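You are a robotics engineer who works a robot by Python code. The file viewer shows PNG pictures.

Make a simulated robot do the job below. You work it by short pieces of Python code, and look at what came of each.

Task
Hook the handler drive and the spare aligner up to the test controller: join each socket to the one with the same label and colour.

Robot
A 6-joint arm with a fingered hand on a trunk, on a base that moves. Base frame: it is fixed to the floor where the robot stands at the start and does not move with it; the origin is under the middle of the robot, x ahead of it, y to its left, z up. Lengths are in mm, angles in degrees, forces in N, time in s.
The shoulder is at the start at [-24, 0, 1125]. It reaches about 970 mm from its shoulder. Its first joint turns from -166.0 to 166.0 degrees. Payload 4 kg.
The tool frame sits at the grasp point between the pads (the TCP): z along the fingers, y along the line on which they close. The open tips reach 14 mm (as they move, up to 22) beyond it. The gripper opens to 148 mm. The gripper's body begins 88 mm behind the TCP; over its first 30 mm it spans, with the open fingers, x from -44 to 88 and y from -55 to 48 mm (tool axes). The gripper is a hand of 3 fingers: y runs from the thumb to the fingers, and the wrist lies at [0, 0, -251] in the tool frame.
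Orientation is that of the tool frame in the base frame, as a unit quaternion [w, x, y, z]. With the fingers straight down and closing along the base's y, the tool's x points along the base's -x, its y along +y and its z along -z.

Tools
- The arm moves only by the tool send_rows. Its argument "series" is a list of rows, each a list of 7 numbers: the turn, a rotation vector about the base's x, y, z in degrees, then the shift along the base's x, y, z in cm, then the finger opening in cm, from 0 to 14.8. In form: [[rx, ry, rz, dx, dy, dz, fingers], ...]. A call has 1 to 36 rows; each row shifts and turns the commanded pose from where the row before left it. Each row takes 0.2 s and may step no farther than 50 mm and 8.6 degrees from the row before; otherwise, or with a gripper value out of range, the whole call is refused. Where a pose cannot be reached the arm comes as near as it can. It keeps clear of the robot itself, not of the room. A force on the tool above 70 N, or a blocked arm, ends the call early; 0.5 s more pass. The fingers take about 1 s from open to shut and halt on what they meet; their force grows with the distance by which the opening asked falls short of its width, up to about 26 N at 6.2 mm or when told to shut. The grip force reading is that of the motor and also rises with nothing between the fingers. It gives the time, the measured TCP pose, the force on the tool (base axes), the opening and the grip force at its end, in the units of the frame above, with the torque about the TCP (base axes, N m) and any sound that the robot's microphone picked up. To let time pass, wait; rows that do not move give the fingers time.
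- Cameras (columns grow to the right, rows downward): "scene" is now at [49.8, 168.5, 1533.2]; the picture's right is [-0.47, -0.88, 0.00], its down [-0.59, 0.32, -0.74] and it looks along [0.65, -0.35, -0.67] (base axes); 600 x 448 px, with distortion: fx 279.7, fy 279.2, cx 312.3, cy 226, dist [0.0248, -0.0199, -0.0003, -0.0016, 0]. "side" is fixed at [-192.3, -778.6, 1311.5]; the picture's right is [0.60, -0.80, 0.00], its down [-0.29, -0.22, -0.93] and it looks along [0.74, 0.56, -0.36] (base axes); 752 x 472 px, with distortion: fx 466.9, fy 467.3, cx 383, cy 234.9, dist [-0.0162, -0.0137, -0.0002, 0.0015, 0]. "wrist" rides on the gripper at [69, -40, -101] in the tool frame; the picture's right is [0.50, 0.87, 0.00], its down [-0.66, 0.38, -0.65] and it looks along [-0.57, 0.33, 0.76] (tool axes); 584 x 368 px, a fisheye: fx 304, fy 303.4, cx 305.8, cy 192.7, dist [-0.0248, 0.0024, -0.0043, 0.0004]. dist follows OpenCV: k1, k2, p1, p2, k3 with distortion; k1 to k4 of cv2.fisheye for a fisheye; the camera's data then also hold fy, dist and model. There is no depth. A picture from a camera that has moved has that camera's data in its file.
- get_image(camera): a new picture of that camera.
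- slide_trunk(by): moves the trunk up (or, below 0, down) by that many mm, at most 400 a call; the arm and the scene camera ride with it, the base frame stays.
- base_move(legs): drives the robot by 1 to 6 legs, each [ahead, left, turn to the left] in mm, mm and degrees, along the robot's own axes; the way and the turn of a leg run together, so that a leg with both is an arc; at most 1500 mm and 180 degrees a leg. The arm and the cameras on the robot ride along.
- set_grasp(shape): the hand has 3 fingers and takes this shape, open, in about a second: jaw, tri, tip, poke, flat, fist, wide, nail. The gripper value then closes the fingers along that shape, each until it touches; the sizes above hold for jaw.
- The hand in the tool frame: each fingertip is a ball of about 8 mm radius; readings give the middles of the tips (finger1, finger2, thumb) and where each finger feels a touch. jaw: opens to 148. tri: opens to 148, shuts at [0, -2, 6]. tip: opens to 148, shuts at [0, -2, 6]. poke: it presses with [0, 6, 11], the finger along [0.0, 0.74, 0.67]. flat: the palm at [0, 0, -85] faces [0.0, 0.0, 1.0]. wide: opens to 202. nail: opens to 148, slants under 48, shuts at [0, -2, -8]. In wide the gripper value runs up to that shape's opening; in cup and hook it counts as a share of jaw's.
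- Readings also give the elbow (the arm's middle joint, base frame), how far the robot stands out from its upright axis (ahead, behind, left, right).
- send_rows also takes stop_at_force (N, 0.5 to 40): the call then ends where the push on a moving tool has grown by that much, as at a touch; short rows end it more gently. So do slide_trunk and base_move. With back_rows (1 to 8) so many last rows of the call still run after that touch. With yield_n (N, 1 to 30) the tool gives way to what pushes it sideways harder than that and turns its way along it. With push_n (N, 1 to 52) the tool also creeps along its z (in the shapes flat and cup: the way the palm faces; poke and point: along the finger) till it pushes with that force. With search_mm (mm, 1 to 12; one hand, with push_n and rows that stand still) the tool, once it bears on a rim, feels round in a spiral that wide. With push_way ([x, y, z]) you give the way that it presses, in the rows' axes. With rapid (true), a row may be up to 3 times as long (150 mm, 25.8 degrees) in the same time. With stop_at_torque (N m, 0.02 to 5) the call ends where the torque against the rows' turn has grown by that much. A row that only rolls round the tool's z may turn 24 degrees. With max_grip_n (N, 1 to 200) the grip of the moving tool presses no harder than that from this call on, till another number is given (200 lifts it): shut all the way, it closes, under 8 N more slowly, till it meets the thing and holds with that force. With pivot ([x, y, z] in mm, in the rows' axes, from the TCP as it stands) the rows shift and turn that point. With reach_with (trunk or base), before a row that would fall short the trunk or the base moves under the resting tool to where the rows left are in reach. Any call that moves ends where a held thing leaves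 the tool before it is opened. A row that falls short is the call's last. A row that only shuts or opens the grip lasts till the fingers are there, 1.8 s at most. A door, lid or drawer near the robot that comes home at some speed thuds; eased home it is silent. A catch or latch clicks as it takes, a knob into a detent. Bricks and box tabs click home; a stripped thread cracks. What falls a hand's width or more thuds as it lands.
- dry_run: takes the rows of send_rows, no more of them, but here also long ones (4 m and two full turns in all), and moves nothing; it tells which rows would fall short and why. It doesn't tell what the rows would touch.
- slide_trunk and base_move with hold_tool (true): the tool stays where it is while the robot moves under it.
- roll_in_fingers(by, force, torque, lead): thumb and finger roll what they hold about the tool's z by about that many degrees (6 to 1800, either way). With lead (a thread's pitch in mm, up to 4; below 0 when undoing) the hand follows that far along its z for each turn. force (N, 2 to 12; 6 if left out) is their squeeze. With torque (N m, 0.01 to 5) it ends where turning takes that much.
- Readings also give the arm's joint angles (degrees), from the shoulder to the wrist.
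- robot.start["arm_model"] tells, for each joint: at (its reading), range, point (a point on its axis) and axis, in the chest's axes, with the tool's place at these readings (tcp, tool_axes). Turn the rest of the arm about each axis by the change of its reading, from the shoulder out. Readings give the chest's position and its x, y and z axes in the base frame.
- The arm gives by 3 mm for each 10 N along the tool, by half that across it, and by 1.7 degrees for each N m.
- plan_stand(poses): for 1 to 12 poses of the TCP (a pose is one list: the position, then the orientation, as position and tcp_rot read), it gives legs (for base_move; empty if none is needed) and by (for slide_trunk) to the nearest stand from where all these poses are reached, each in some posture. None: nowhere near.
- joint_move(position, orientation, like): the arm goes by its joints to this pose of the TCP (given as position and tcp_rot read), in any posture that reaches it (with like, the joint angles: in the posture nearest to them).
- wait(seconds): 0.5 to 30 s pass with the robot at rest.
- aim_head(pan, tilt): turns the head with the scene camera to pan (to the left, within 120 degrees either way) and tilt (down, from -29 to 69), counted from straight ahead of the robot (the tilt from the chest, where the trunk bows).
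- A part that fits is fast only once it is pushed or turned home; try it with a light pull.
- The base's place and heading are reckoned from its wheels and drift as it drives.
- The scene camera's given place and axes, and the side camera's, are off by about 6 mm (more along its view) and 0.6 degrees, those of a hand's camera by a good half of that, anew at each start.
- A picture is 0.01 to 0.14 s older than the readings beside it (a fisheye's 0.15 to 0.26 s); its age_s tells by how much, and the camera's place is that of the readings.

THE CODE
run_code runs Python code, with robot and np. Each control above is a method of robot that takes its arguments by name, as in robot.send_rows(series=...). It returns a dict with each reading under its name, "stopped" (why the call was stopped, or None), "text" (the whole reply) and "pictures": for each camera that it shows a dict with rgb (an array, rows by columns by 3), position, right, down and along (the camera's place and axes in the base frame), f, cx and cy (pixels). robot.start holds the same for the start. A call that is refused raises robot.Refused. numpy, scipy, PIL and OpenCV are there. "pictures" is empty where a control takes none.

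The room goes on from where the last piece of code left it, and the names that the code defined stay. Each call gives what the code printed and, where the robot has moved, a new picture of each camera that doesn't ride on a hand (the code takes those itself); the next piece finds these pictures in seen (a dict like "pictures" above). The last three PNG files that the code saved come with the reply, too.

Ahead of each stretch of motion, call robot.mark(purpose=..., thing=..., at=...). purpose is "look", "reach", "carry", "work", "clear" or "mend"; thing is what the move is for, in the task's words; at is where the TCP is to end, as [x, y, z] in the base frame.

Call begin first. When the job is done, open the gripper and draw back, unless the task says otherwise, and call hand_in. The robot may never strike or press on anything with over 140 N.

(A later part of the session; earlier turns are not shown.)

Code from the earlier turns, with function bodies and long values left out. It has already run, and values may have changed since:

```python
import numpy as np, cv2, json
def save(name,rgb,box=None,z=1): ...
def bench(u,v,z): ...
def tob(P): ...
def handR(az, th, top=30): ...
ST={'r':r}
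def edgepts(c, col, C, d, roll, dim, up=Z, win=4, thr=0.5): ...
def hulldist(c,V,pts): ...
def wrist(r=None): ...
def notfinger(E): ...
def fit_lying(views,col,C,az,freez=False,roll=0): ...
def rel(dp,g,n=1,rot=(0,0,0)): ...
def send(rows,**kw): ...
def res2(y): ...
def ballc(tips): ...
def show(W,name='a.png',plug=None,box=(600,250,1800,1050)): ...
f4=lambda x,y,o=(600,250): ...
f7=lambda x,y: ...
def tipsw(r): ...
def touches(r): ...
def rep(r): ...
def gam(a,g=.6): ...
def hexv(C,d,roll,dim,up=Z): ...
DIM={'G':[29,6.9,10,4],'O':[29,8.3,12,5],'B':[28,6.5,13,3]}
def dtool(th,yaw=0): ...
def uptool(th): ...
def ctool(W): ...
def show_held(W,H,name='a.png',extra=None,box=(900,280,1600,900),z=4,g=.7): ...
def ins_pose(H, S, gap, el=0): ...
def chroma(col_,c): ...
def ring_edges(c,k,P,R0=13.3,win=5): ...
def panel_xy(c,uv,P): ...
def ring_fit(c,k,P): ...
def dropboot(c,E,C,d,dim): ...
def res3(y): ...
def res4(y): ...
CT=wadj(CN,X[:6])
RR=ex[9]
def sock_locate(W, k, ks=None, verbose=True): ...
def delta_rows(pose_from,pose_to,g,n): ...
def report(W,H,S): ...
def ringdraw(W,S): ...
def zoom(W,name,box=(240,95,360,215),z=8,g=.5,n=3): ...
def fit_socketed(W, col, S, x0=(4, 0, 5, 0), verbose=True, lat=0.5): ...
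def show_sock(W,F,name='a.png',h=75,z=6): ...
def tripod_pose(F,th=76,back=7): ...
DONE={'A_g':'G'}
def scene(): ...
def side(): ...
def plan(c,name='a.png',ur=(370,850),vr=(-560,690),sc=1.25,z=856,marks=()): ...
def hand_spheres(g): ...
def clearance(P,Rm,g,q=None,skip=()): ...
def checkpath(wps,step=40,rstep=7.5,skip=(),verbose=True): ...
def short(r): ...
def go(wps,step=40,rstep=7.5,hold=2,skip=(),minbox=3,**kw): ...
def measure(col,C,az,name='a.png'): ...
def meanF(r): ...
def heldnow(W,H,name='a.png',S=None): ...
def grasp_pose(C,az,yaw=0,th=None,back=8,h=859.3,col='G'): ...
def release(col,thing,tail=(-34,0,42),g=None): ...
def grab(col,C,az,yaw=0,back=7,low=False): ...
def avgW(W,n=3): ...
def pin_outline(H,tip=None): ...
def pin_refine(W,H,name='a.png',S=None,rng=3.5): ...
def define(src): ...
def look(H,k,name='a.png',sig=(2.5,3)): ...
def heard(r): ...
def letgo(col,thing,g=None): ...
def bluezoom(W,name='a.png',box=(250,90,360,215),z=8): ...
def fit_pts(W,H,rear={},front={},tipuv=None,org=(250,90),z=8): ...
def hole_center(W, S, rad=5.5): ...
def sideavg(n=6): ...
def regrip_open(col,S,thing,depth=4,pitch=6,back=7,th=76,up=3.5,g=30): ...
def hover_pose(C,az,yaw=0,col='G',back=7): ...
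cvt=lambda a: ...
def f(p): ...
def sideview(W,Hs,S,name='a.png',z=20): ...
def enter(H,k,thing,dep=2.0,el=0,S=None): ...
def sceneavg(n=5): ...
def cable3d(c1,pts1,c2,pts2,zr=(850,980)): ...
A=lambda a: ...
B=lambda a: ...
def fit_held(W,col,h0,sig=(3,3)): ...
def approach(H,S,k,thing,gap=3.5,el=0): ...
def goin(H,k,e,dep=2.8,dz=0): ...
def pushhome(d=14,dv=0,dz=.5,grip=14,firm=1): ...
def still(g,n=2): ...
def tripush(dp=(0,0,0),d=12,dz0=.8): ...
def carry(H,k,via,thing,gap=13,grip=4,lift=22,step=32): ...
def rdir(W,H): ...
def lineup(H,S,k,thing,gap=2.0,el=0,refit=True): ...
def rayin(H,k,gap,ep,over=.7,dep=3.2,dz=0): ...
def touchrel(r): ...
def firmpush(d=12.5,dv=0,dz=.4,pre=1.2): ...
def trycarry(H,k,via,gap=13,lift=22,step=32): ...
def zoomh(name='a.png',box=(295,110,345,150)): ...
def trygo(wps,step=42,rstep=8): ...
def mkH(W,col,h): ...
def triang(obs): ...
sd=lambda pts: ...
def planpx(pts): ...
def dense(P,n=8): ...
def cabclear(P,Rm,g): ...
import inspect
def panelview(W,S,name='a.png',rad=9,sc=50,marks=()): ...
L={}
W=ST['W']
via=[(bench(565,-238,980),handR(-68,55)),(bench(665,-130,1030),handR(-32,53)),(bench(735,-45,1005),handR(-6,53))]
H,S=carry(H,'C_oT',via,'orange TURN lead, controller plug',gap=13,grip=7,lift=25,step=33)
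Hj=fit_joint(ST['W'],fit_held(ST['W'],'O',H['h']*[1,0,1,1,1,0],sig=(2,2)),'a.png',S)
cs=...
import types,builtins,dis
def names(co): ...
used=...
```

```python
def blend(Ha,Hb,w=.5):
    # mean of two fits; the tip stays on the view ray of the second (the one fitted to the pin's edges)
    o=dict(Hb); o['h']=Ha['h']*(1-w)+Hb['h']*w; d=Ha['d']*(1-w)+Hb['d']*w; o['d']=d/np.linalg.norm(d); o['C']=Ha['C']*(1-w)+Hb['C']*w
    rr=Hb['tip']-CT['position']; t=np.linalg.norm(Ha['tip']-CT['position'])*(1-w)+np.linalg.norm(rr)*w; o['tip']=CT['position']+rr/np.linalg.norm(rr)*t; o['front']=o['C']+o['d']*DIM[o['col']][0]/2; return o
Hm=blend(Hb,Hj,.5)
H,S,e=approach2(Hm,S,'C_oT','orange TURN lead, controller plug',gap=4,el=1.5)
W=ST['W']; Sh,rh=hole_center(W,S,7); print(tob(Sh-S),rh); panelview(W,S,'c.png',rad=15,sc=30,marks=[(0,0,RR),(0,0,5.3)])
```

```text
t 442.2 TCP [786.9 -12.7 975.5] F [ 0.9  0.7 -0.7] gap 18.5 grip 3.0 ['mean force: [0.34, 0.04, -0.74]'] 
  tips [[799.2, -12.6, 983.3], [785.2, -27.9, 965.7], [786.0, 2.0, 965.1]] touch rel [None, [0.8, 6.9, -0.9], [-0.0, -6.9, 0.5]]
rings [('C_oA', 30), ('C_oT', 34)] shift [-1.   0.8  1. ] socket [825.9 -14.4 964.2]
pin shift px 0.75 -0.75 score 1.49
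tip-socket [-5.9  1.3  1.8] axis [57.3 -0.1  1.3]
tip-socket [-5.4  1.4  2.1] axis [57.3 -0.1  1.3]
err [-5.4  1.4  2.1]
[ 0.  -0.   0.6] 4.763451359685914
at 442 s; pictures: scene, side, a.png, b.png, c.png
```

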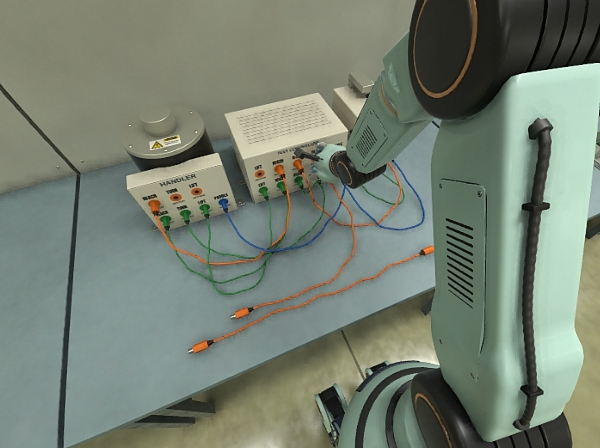

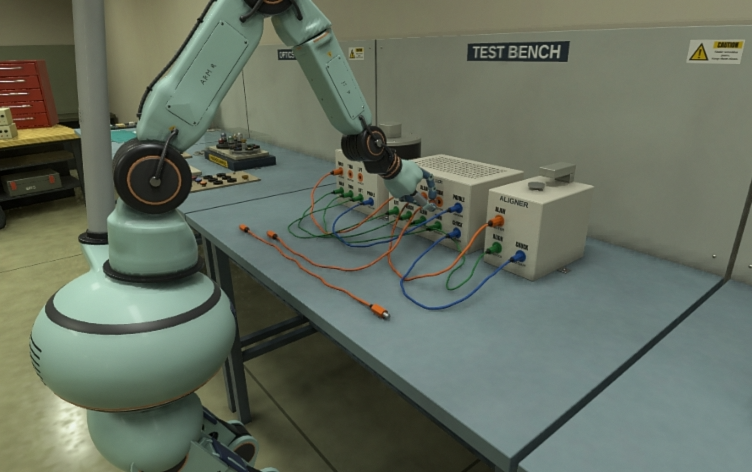

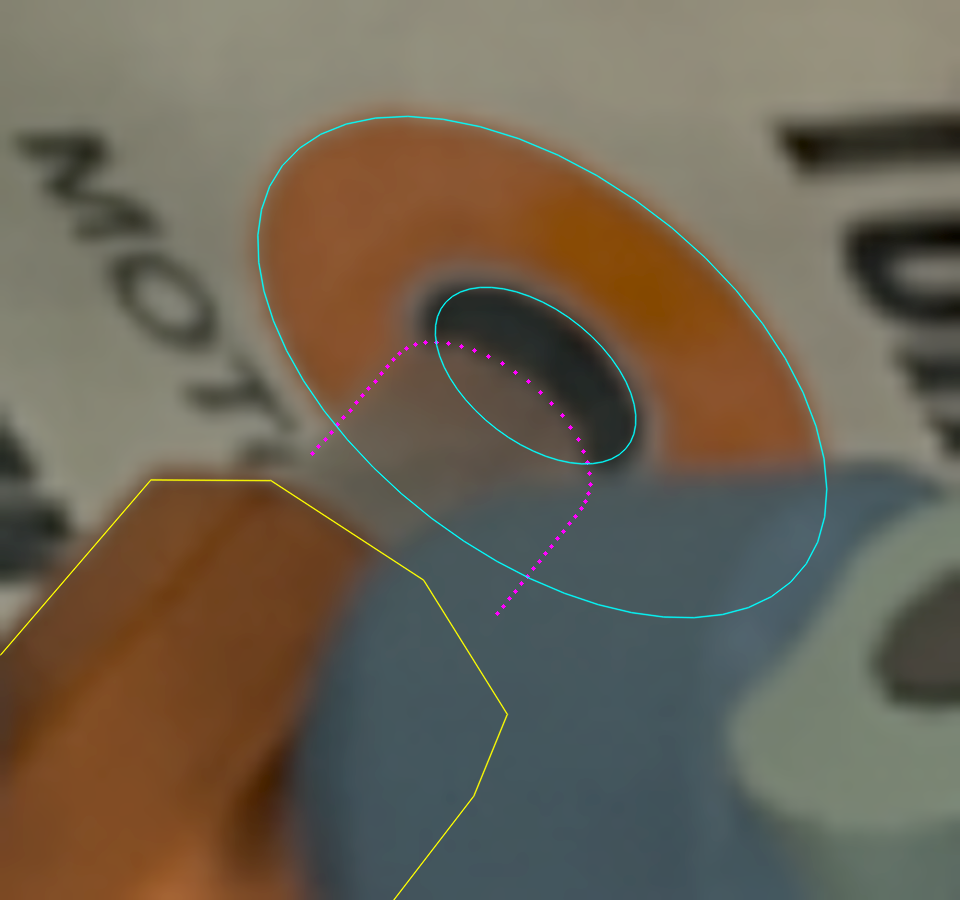

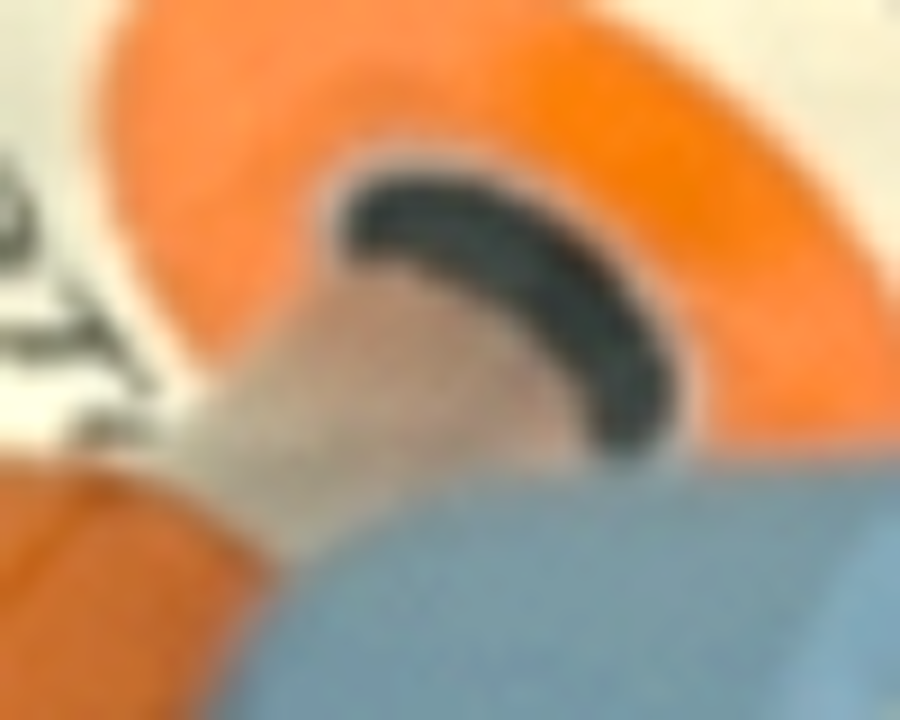

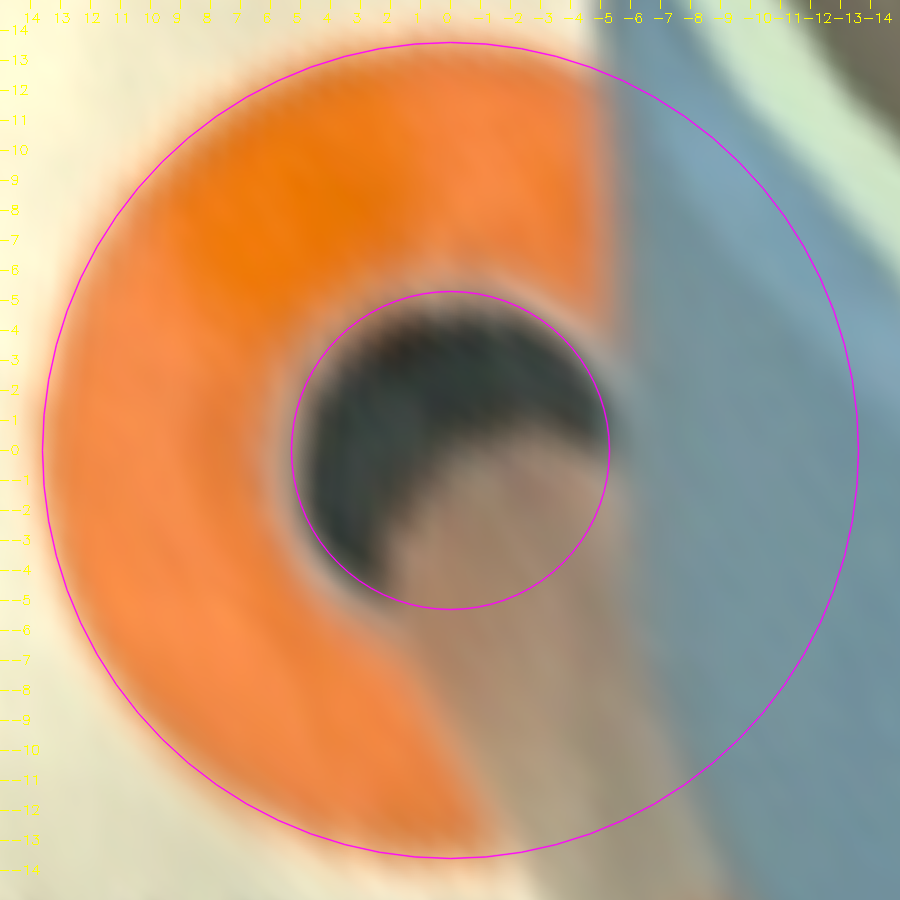

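```python
e=np.array([-4.9,1.0,1.7])
S=slidein2(Hm,'C_oT',e,pre=1.2,over=1.0,dep=3.5)
panelview(ST['W'],S,'c.png',rad=15,sc=30,marks=[(0,0,RR),(0,0,5.3)])
```

```text
t 443.9 TCP [794.1 -14.  972.1] F [-2.2  0.2  0.1] gap 18.4 grip 2.8 ['mean force: [-1.12, 0.97, -0.48]'] 
  tips [[806.3, -13.9, 979.9], [792.4, -29.2, 962.3], [793.3, 1.0, 961.6]] touch rel [None, [0.5, 7.0, -1.2], [-0.0, -6.5, 0.3]]
F [-1.3  0.7 -0.5] ray [ 1.  -0.8 -1.2]
rings [('C_oA', 32), ('C_oT', 28)] shift [-1.2  1.1  1.3] socket [825.7 -14.  964.6]
tip-socket [ 1.8  0.3 -1.5] axis [57.3 -0.2  1.3]
at 444 s; pictures: scene, side, a.png, b.png, c.png
```

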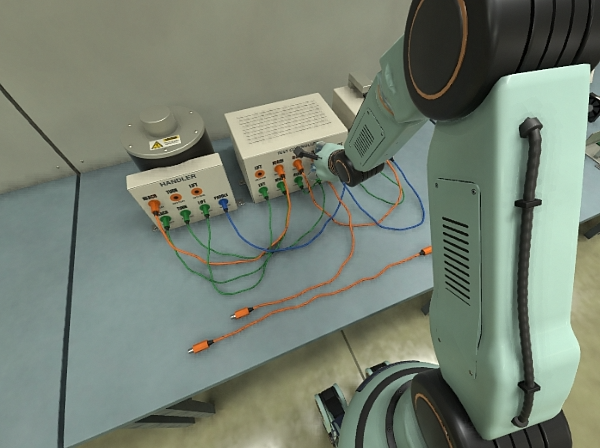

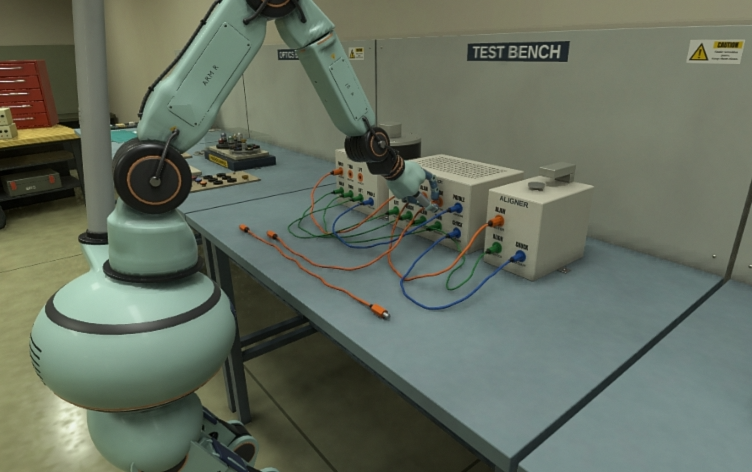

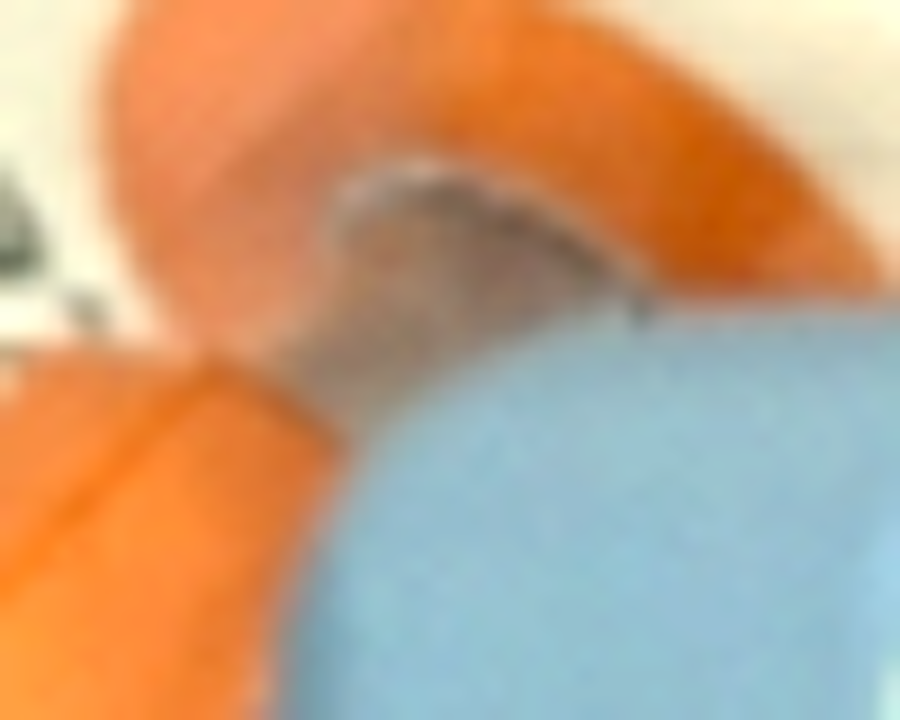

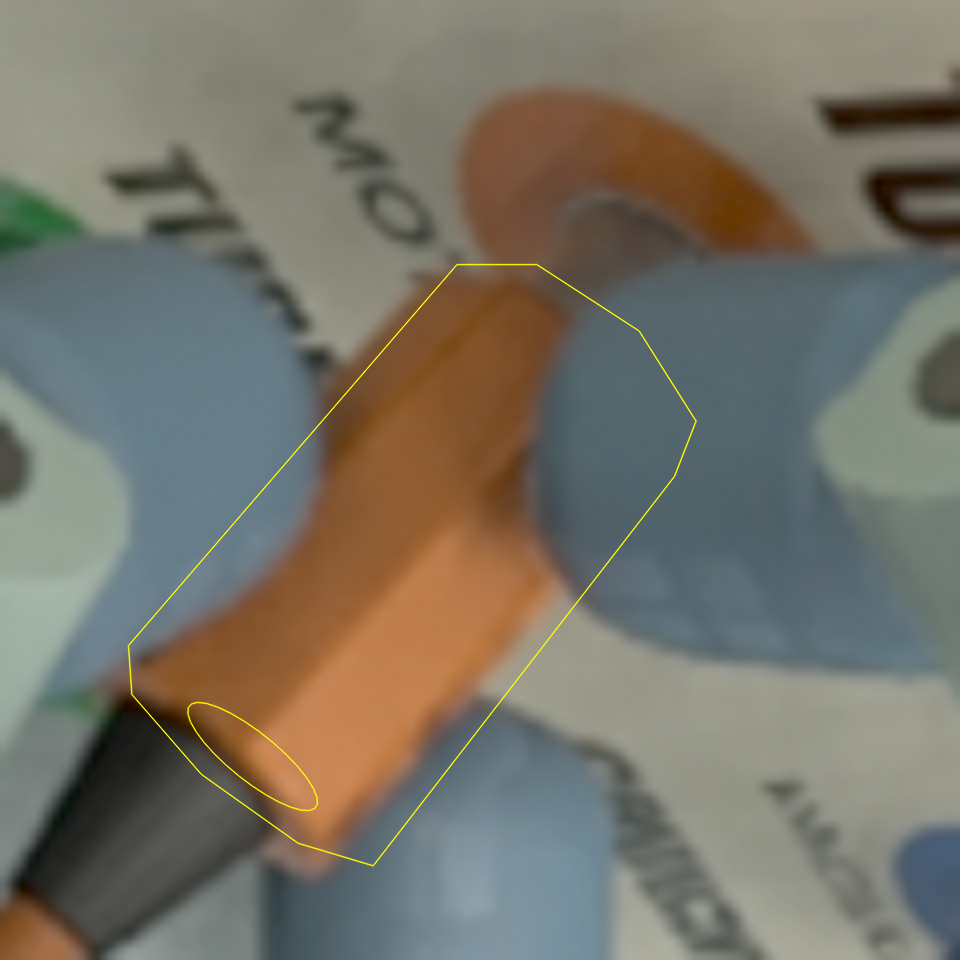

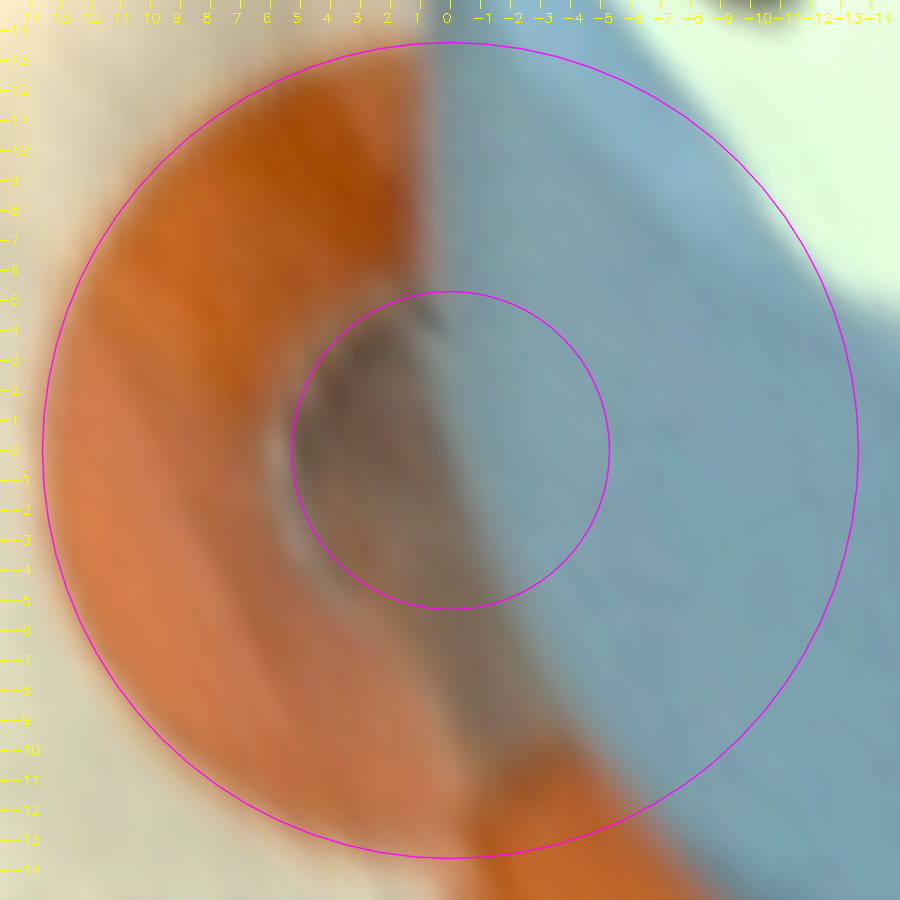

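```python
r=send(rel(bench(1.5,-.2,1.2),8,1)+rel(bench(2,0,.6),0,1)+still(0,1)+rel(bench(14.0,0,0),0,7)+still(0,2),max_grip_n=14,stop_at_force=14); rep(r); print(tob(meanF(r)))
W=avgW(wrist()); ST['W']=W; zoom(W,'b.png',(240,90,370,215),7,.6)
```

```text
t 446.5 TCP [807.5 -14.6 976.4] F [-11.9   0.7   2.5] gap 19.2 grip 14.0 ['mean force: [-11.54, 2.98, 3.31]', 'heard: snap'] 
  tips [[813.1, -15.1, 982.0], [805.3, -27.9, 967.0], [806.2, -1.2, 966.8]] touch rel [[5.4, -0.6, -8.8], [1.2, 4.4, -0.5], [0.8, -5.2, 1.4]]
[-11.9   0.1   3.3]
at 447 s; pictures: scene, side, b.png
```

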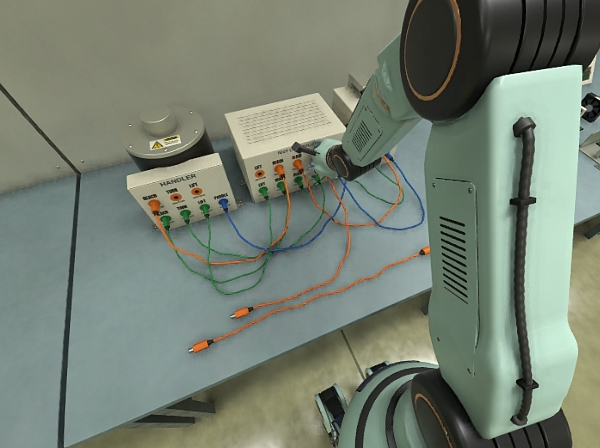

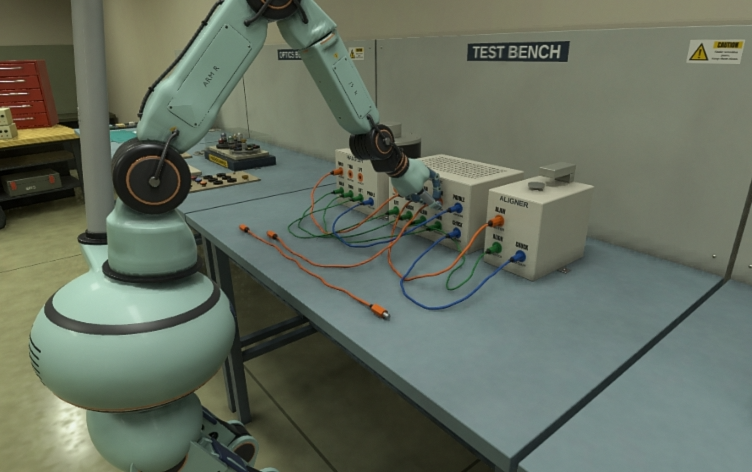

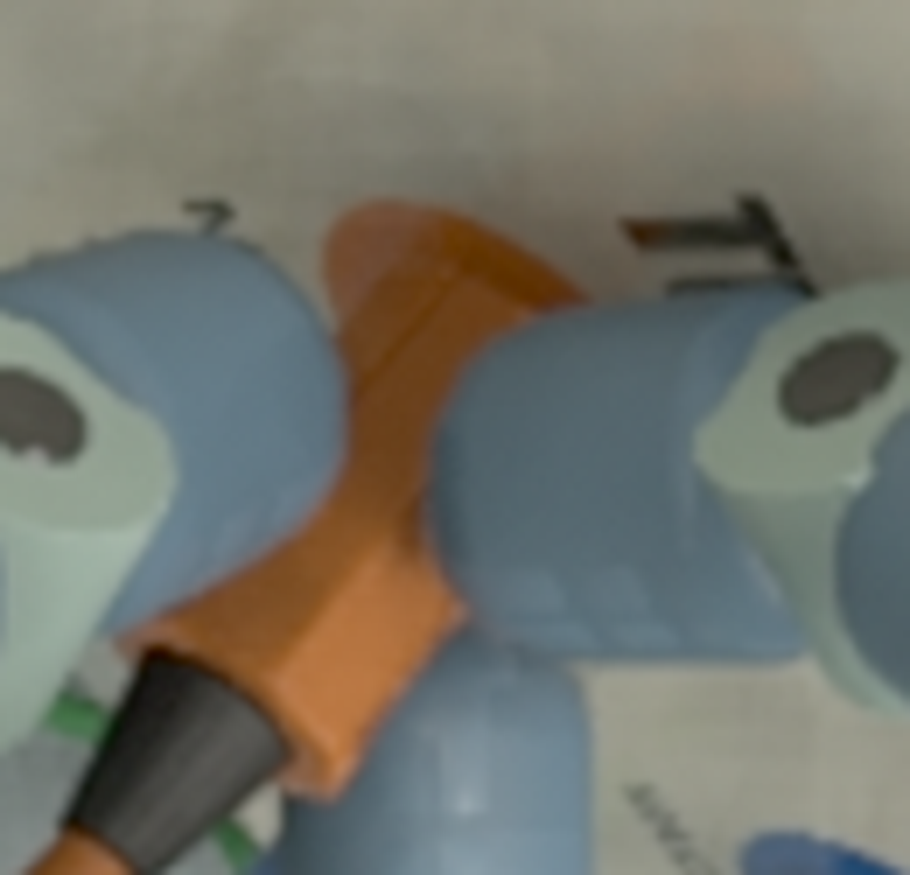

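```python
DONE['C_oT']='O'
cn=sceneavg()
p,res,n=fit_lying([cn],'O',bench(513,304,858.8),90); print(tob(p[:3]),p[3].round(1),res.round(2),n); C=p[:3]; az=p[3]
p4,res,n=fit_lying([cn],'O',bench(476,403,858.8),90); print(tob(p4[:3]),p4[3].round(1),res.round(2),n)
plan(cn,'a.png',ur=(380,850),vr=(-400,520),sc=1.25,z=853.5)
footprint(cn,'O',C,az,0,g=29,name='b.png',th=49,back=7.5)
footprint(cn,'O',C,az,0,g=29,name='c.png',th=55,back=7.5)
```

```text
[513.4 302.9 858.8] 88.9 0.29 [28]
[476.7 403.3 858.8] 92.6 0.3 [32]
at 447 s; pictures: a.png, b.png, c.png
```

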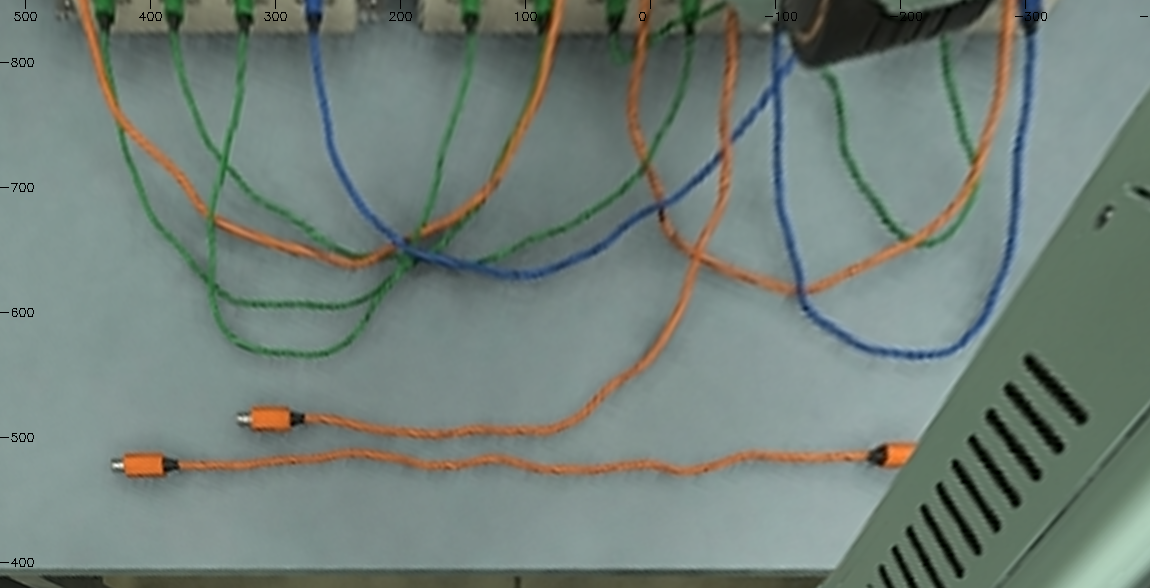

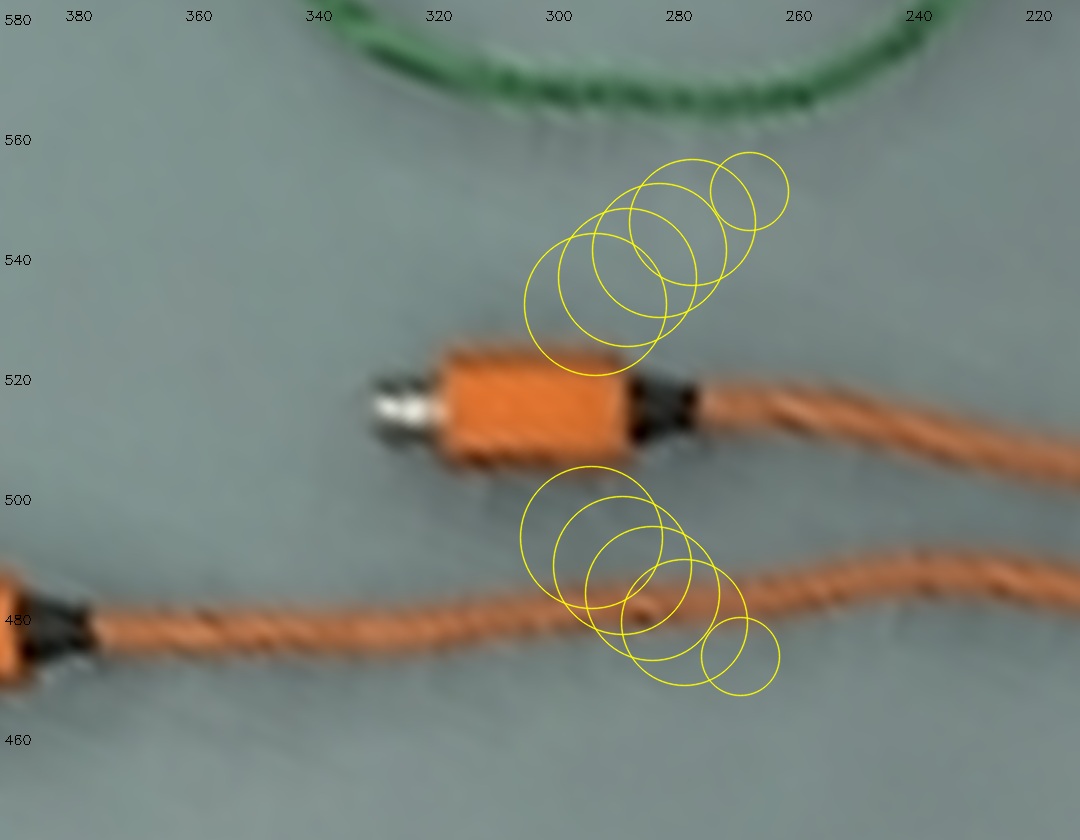

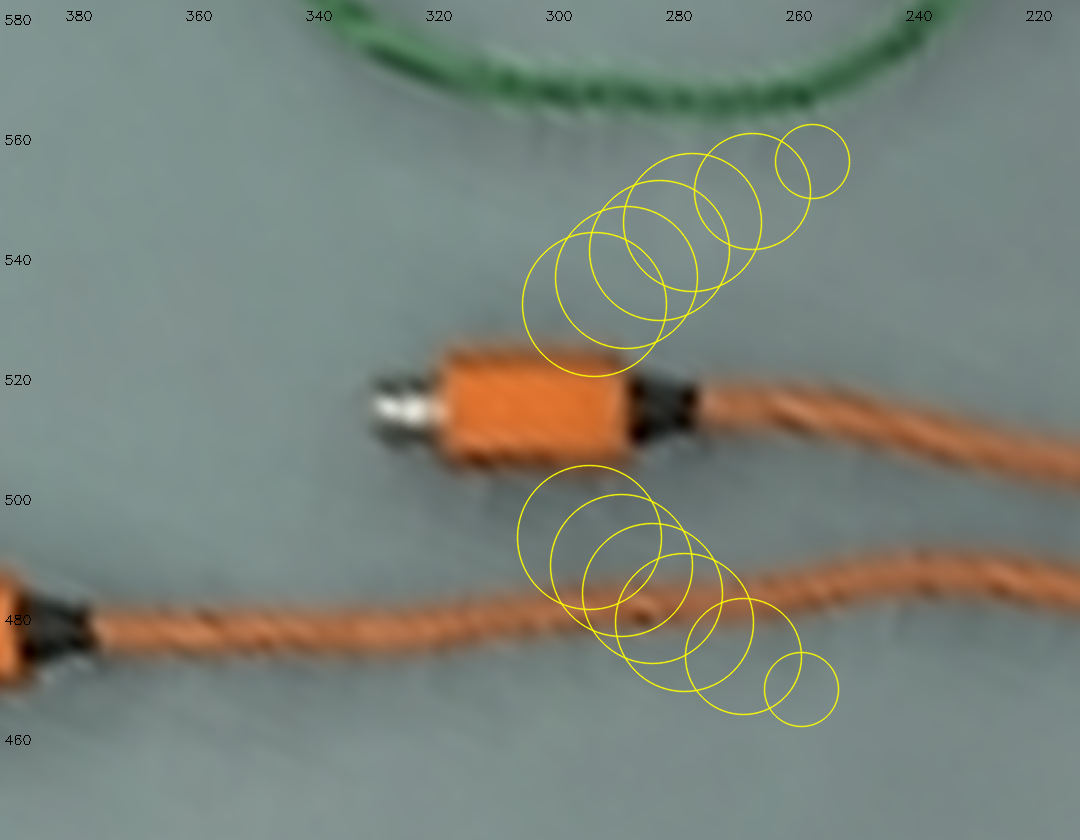

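```python
C=L['O4R'][:3]; az=-89.2
ph,Rh=hover_pose(C,az,0,'O',back=7.5)
letgo('O','orange TURN lead, controller plug',g=30)
wps=[(bench(755,-18,1002),handR(-4,51),30),(bench(650,-100,1000),handR(-45,53),32),(bench(525,-155,930),handR(-82,55),32),(ph,Rh,32)]
assert trygo(wps)
robot.mark(purpose='reach',thing='orange LIFT lead, controller plug',at=[float(a) for a in grasp_pose(C,az,0,col='O',back=7.5)[0]])
r=go(wps,step=42,rstep=8)
C2,az2=measure('O',C,az); az2=(az2+180)%360-180
footprint(ST['W'],'O',C2,az2,0,g=32,name='b.png',back=7.5)
save('c.png',ST['W']['rgb'],None,2)
```

```text
t 447.8 TCP [789.2 -16.  976.6] F [-0.6  1.4  0.2] gap 28.8 grip 0.1 [] 
True every row is in reach
fingertips at the last pose, as now be
14 rows {'box': (27.4, 'row', 0, np.int64(0)), 'table': (14.3, 'row', 13, np.int64(10)), 'plug': (16.1, 'row', 0, np.int64(20), 'C_oT')} J4 -15.0 84.0 J5 -24.0 J6 39.0 71.0 maxstep 17.0
t 451.2 TCP [ 481.8 -170.2  887.4] F [ 0.1 -0.1  0. ] gap 32.2 grip 0.2 ['mean force: [-0.37, -0.04, -0.06]'] 
plug [ 484.6 -195.   858.8] -88.9 moved [ 0.   2.7 -0. ] n 97 res 0.19
at 451 s; pictures: scene, side, a.png, b.png, c.png
```

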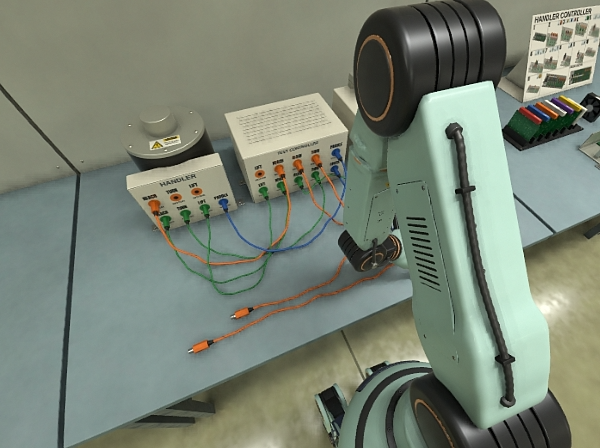

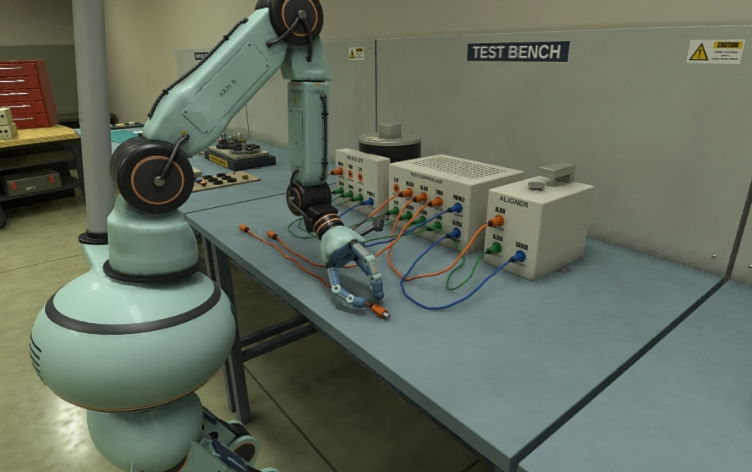

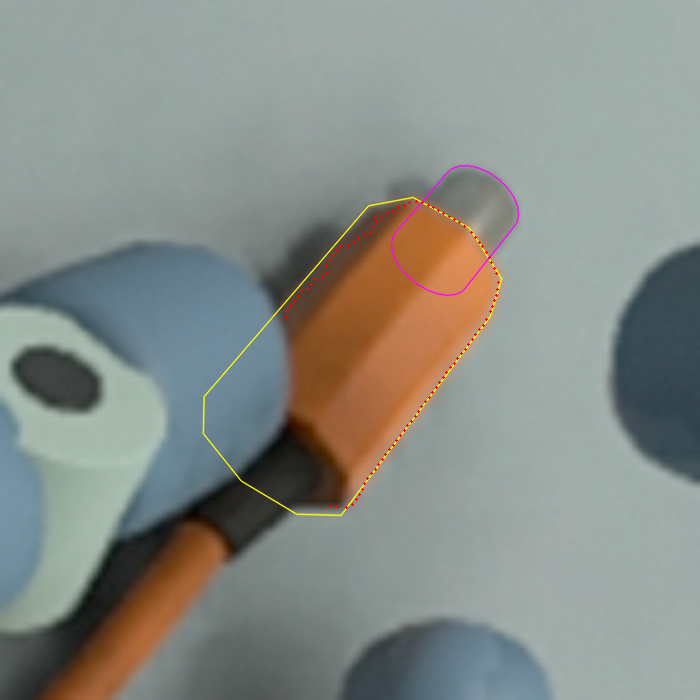

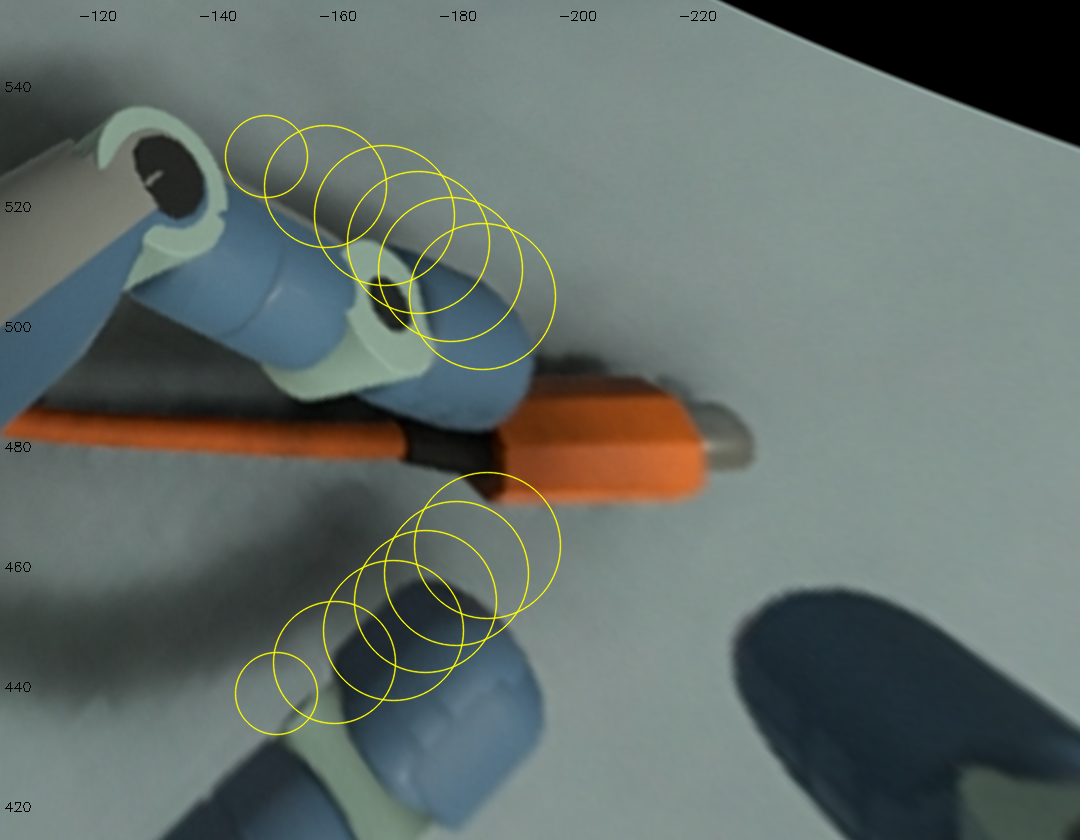

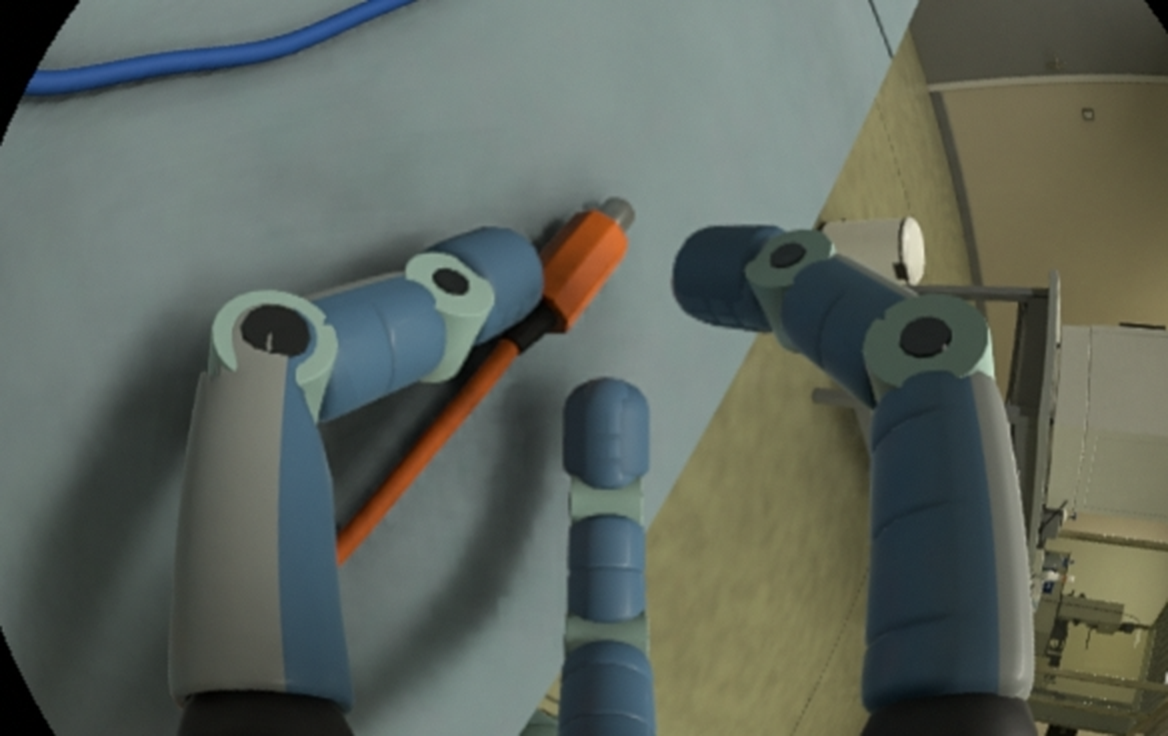

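```python
H=grab2('O',C2,az2,32,back=7.5,pre=4.2,th=55,grip=4)
via=[(bench(560,-140,965),handR(-72,54)),(bench(675,-25,1030),handR(-36,52)),(bench(738,105,1015),handR(-8,52))]
print(trycarry(H,'C_oL',via,lift=25,step=33))
```

```text
t 452.5 TCP [ 487.9 -187.   870.9] F [ 2.8 -2.9  7.1] gap 32.2 grip 0.1 ['mean force: [2.34, -1.78, 6.04]'] 
  tips [[488.4, -205.7, 887.7], [466.8, -185.5, 858.2], [507.5, -183.7, 858.6]] touch rel [None, [-0.4, -0.1, -7.1], [-1.1, -4.8, -9.4]]
rise 2.8 dz -0.4
t 454.3 TCP [ 486.7 -186.1  869.6] F [0.7 0.7 2.4] gap 18.5 grip 3.5 ['mean force: [0.68, 0.0, 2.15]'] 
  tips [[486.9, -196.2, 877.2], [472.0, -186.4, 861.2], [500.6, -184.5, 860.6]] touch rel [None, [4.8, 0.0, -0.8], [-4.3, -3.6, -3.5]]
held [12.2  0.1 -1.4 57.1  0.1 -2.8] n 68 res [0.4 0.4 0.4]
18 rows {'box': (30.2, 'row', 17, np.int64(0)), 'table': (19.4, 'row', 0, np.int64(20)), 'plug': (26.4, 'row', 17, np.int64(13), 'C_oR')} J4 21.0 80.0 J5 -29.0 J6 28.0 63.0 maxstep 8.0
True every row is in reach
fingertips at the last pose, as now bent (base frame): [[799.0, -42.0, 983.0], [786.0, -54.0, 966.
True
at 454 s; pictures: scene, side, a.png, c.png
```

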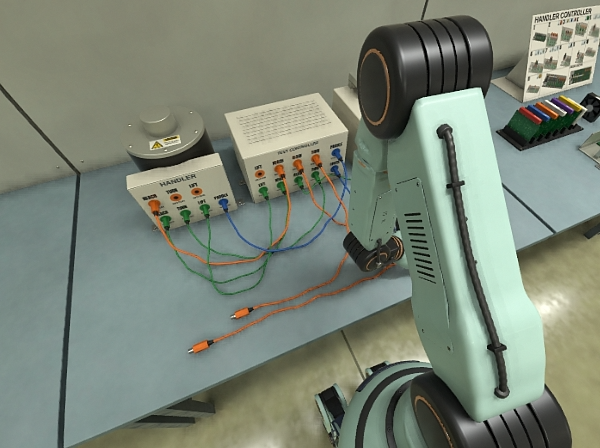

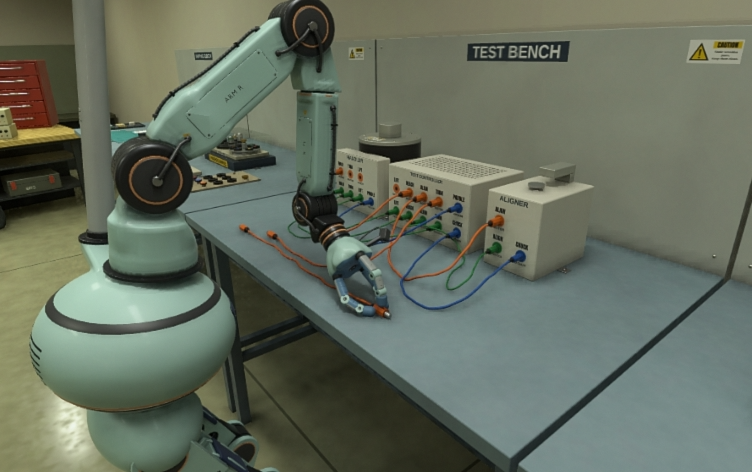

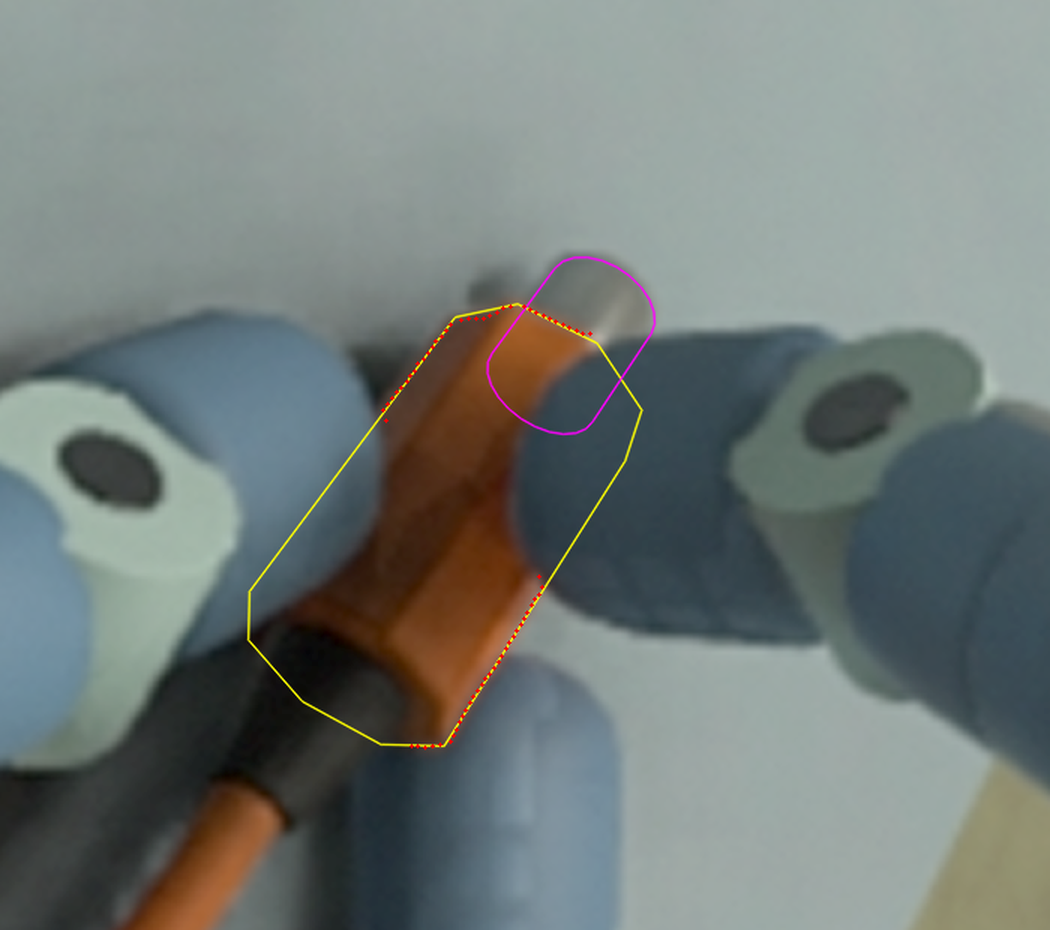

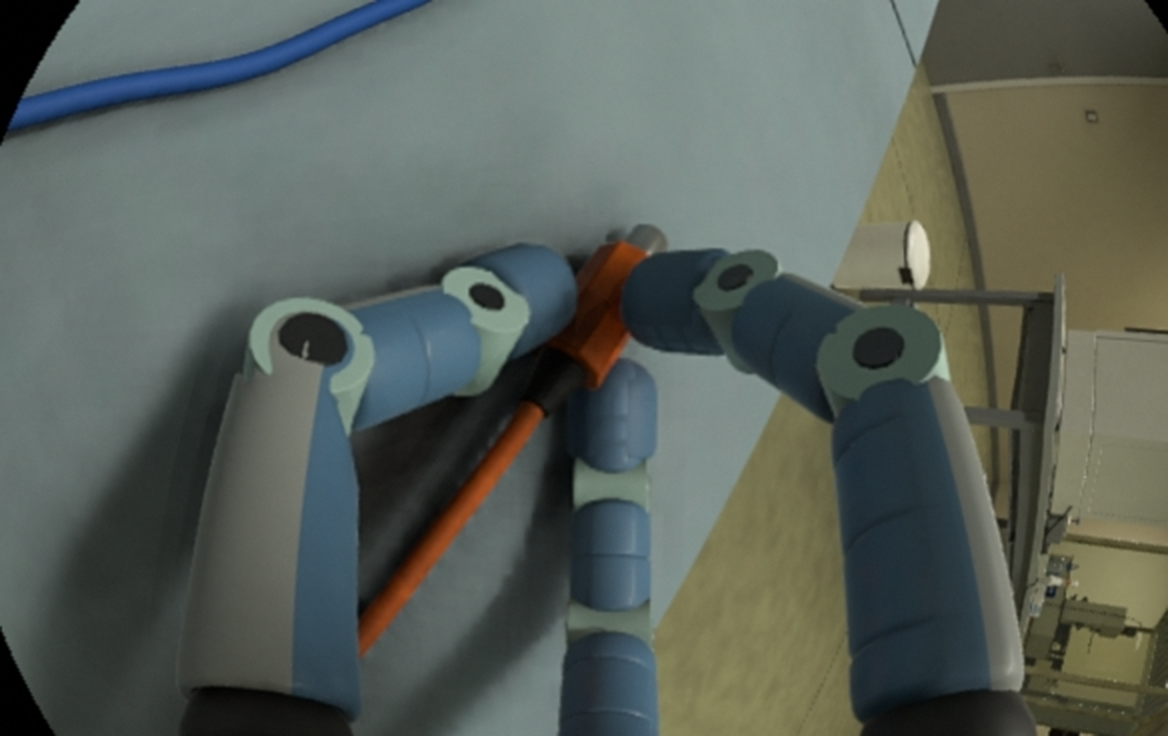

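```python
H,S=carry(H,'C_oL',via,'orange LIFT lead, controller plug',gap=13,grip=7,lift=25,step=33)
W=ST['W']; Hb=fit_held(W,'O',H['h']*[1,0,1,1,1,0],sig=(2,2)); Hj=fit_joint(W,Hb,'a.png',S)
report(W,Hb,S)
```

```text
18 rows {'box': (30.2, 'row', 17, np.int64(0)), 'table': (19.4, 'row', 0, np.int64(20)), 'plug': (26.4, 'row', 17, np.int64(13), 'C_oR')} J4 21.0 80.0 J5 -29.0 J6 28.0 63.0 maxstep 8.0
t 458.7 TCP [776.5 149.9 974.1] F [-0.7  0.3 -0.2] gap 19.0 grip 3.0 ['mean force: [0.24, 0.21, -0.18]'] 
  tips [[786.4, 149.8, 982.0], [777.8, 136.4, 964.3], [775.6, 164.1, 963.3]] touch rel [None, [-1.0, 5.4, -0.6], [-0.3, -6.8, 2.0]]
rings [('C_oL', 51), ('C_oA', 36), ('C_gL', 21)] shift [-0.9  0.3  1.9] socket [825.9 150.3 965. ]
held [12.   0.2 -1.2 52.   1.1 -0.7] n 66 res [0.3 0.3 0.3]
tip-socket [-11.8   0.5   1.1] axis [57.1  0.7  4.9]
pin shift px 0.25 -0.25 score 2.49
tip-socket [-11.7   0.6   1.2] axis [57.1  0.7  4.9]
held [11.9  0.1 -1.2 51.7  1.3 -1. ] n 66 res [0.3 0.3 0.3]
joint [11.9 -0.3 -1.8 49.4  3.  -1. ] npin 40 pin res 0.24 body res 0.17
tip-socket [-12.    1.3   2.2] axis [56.8  2.6  7.5]
tip-socket [-11.9   0.6   1.3] axis [57.1  0.9  5.2]
at 459 s; pictures: scene, side, c.png, b.png, a.png
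```

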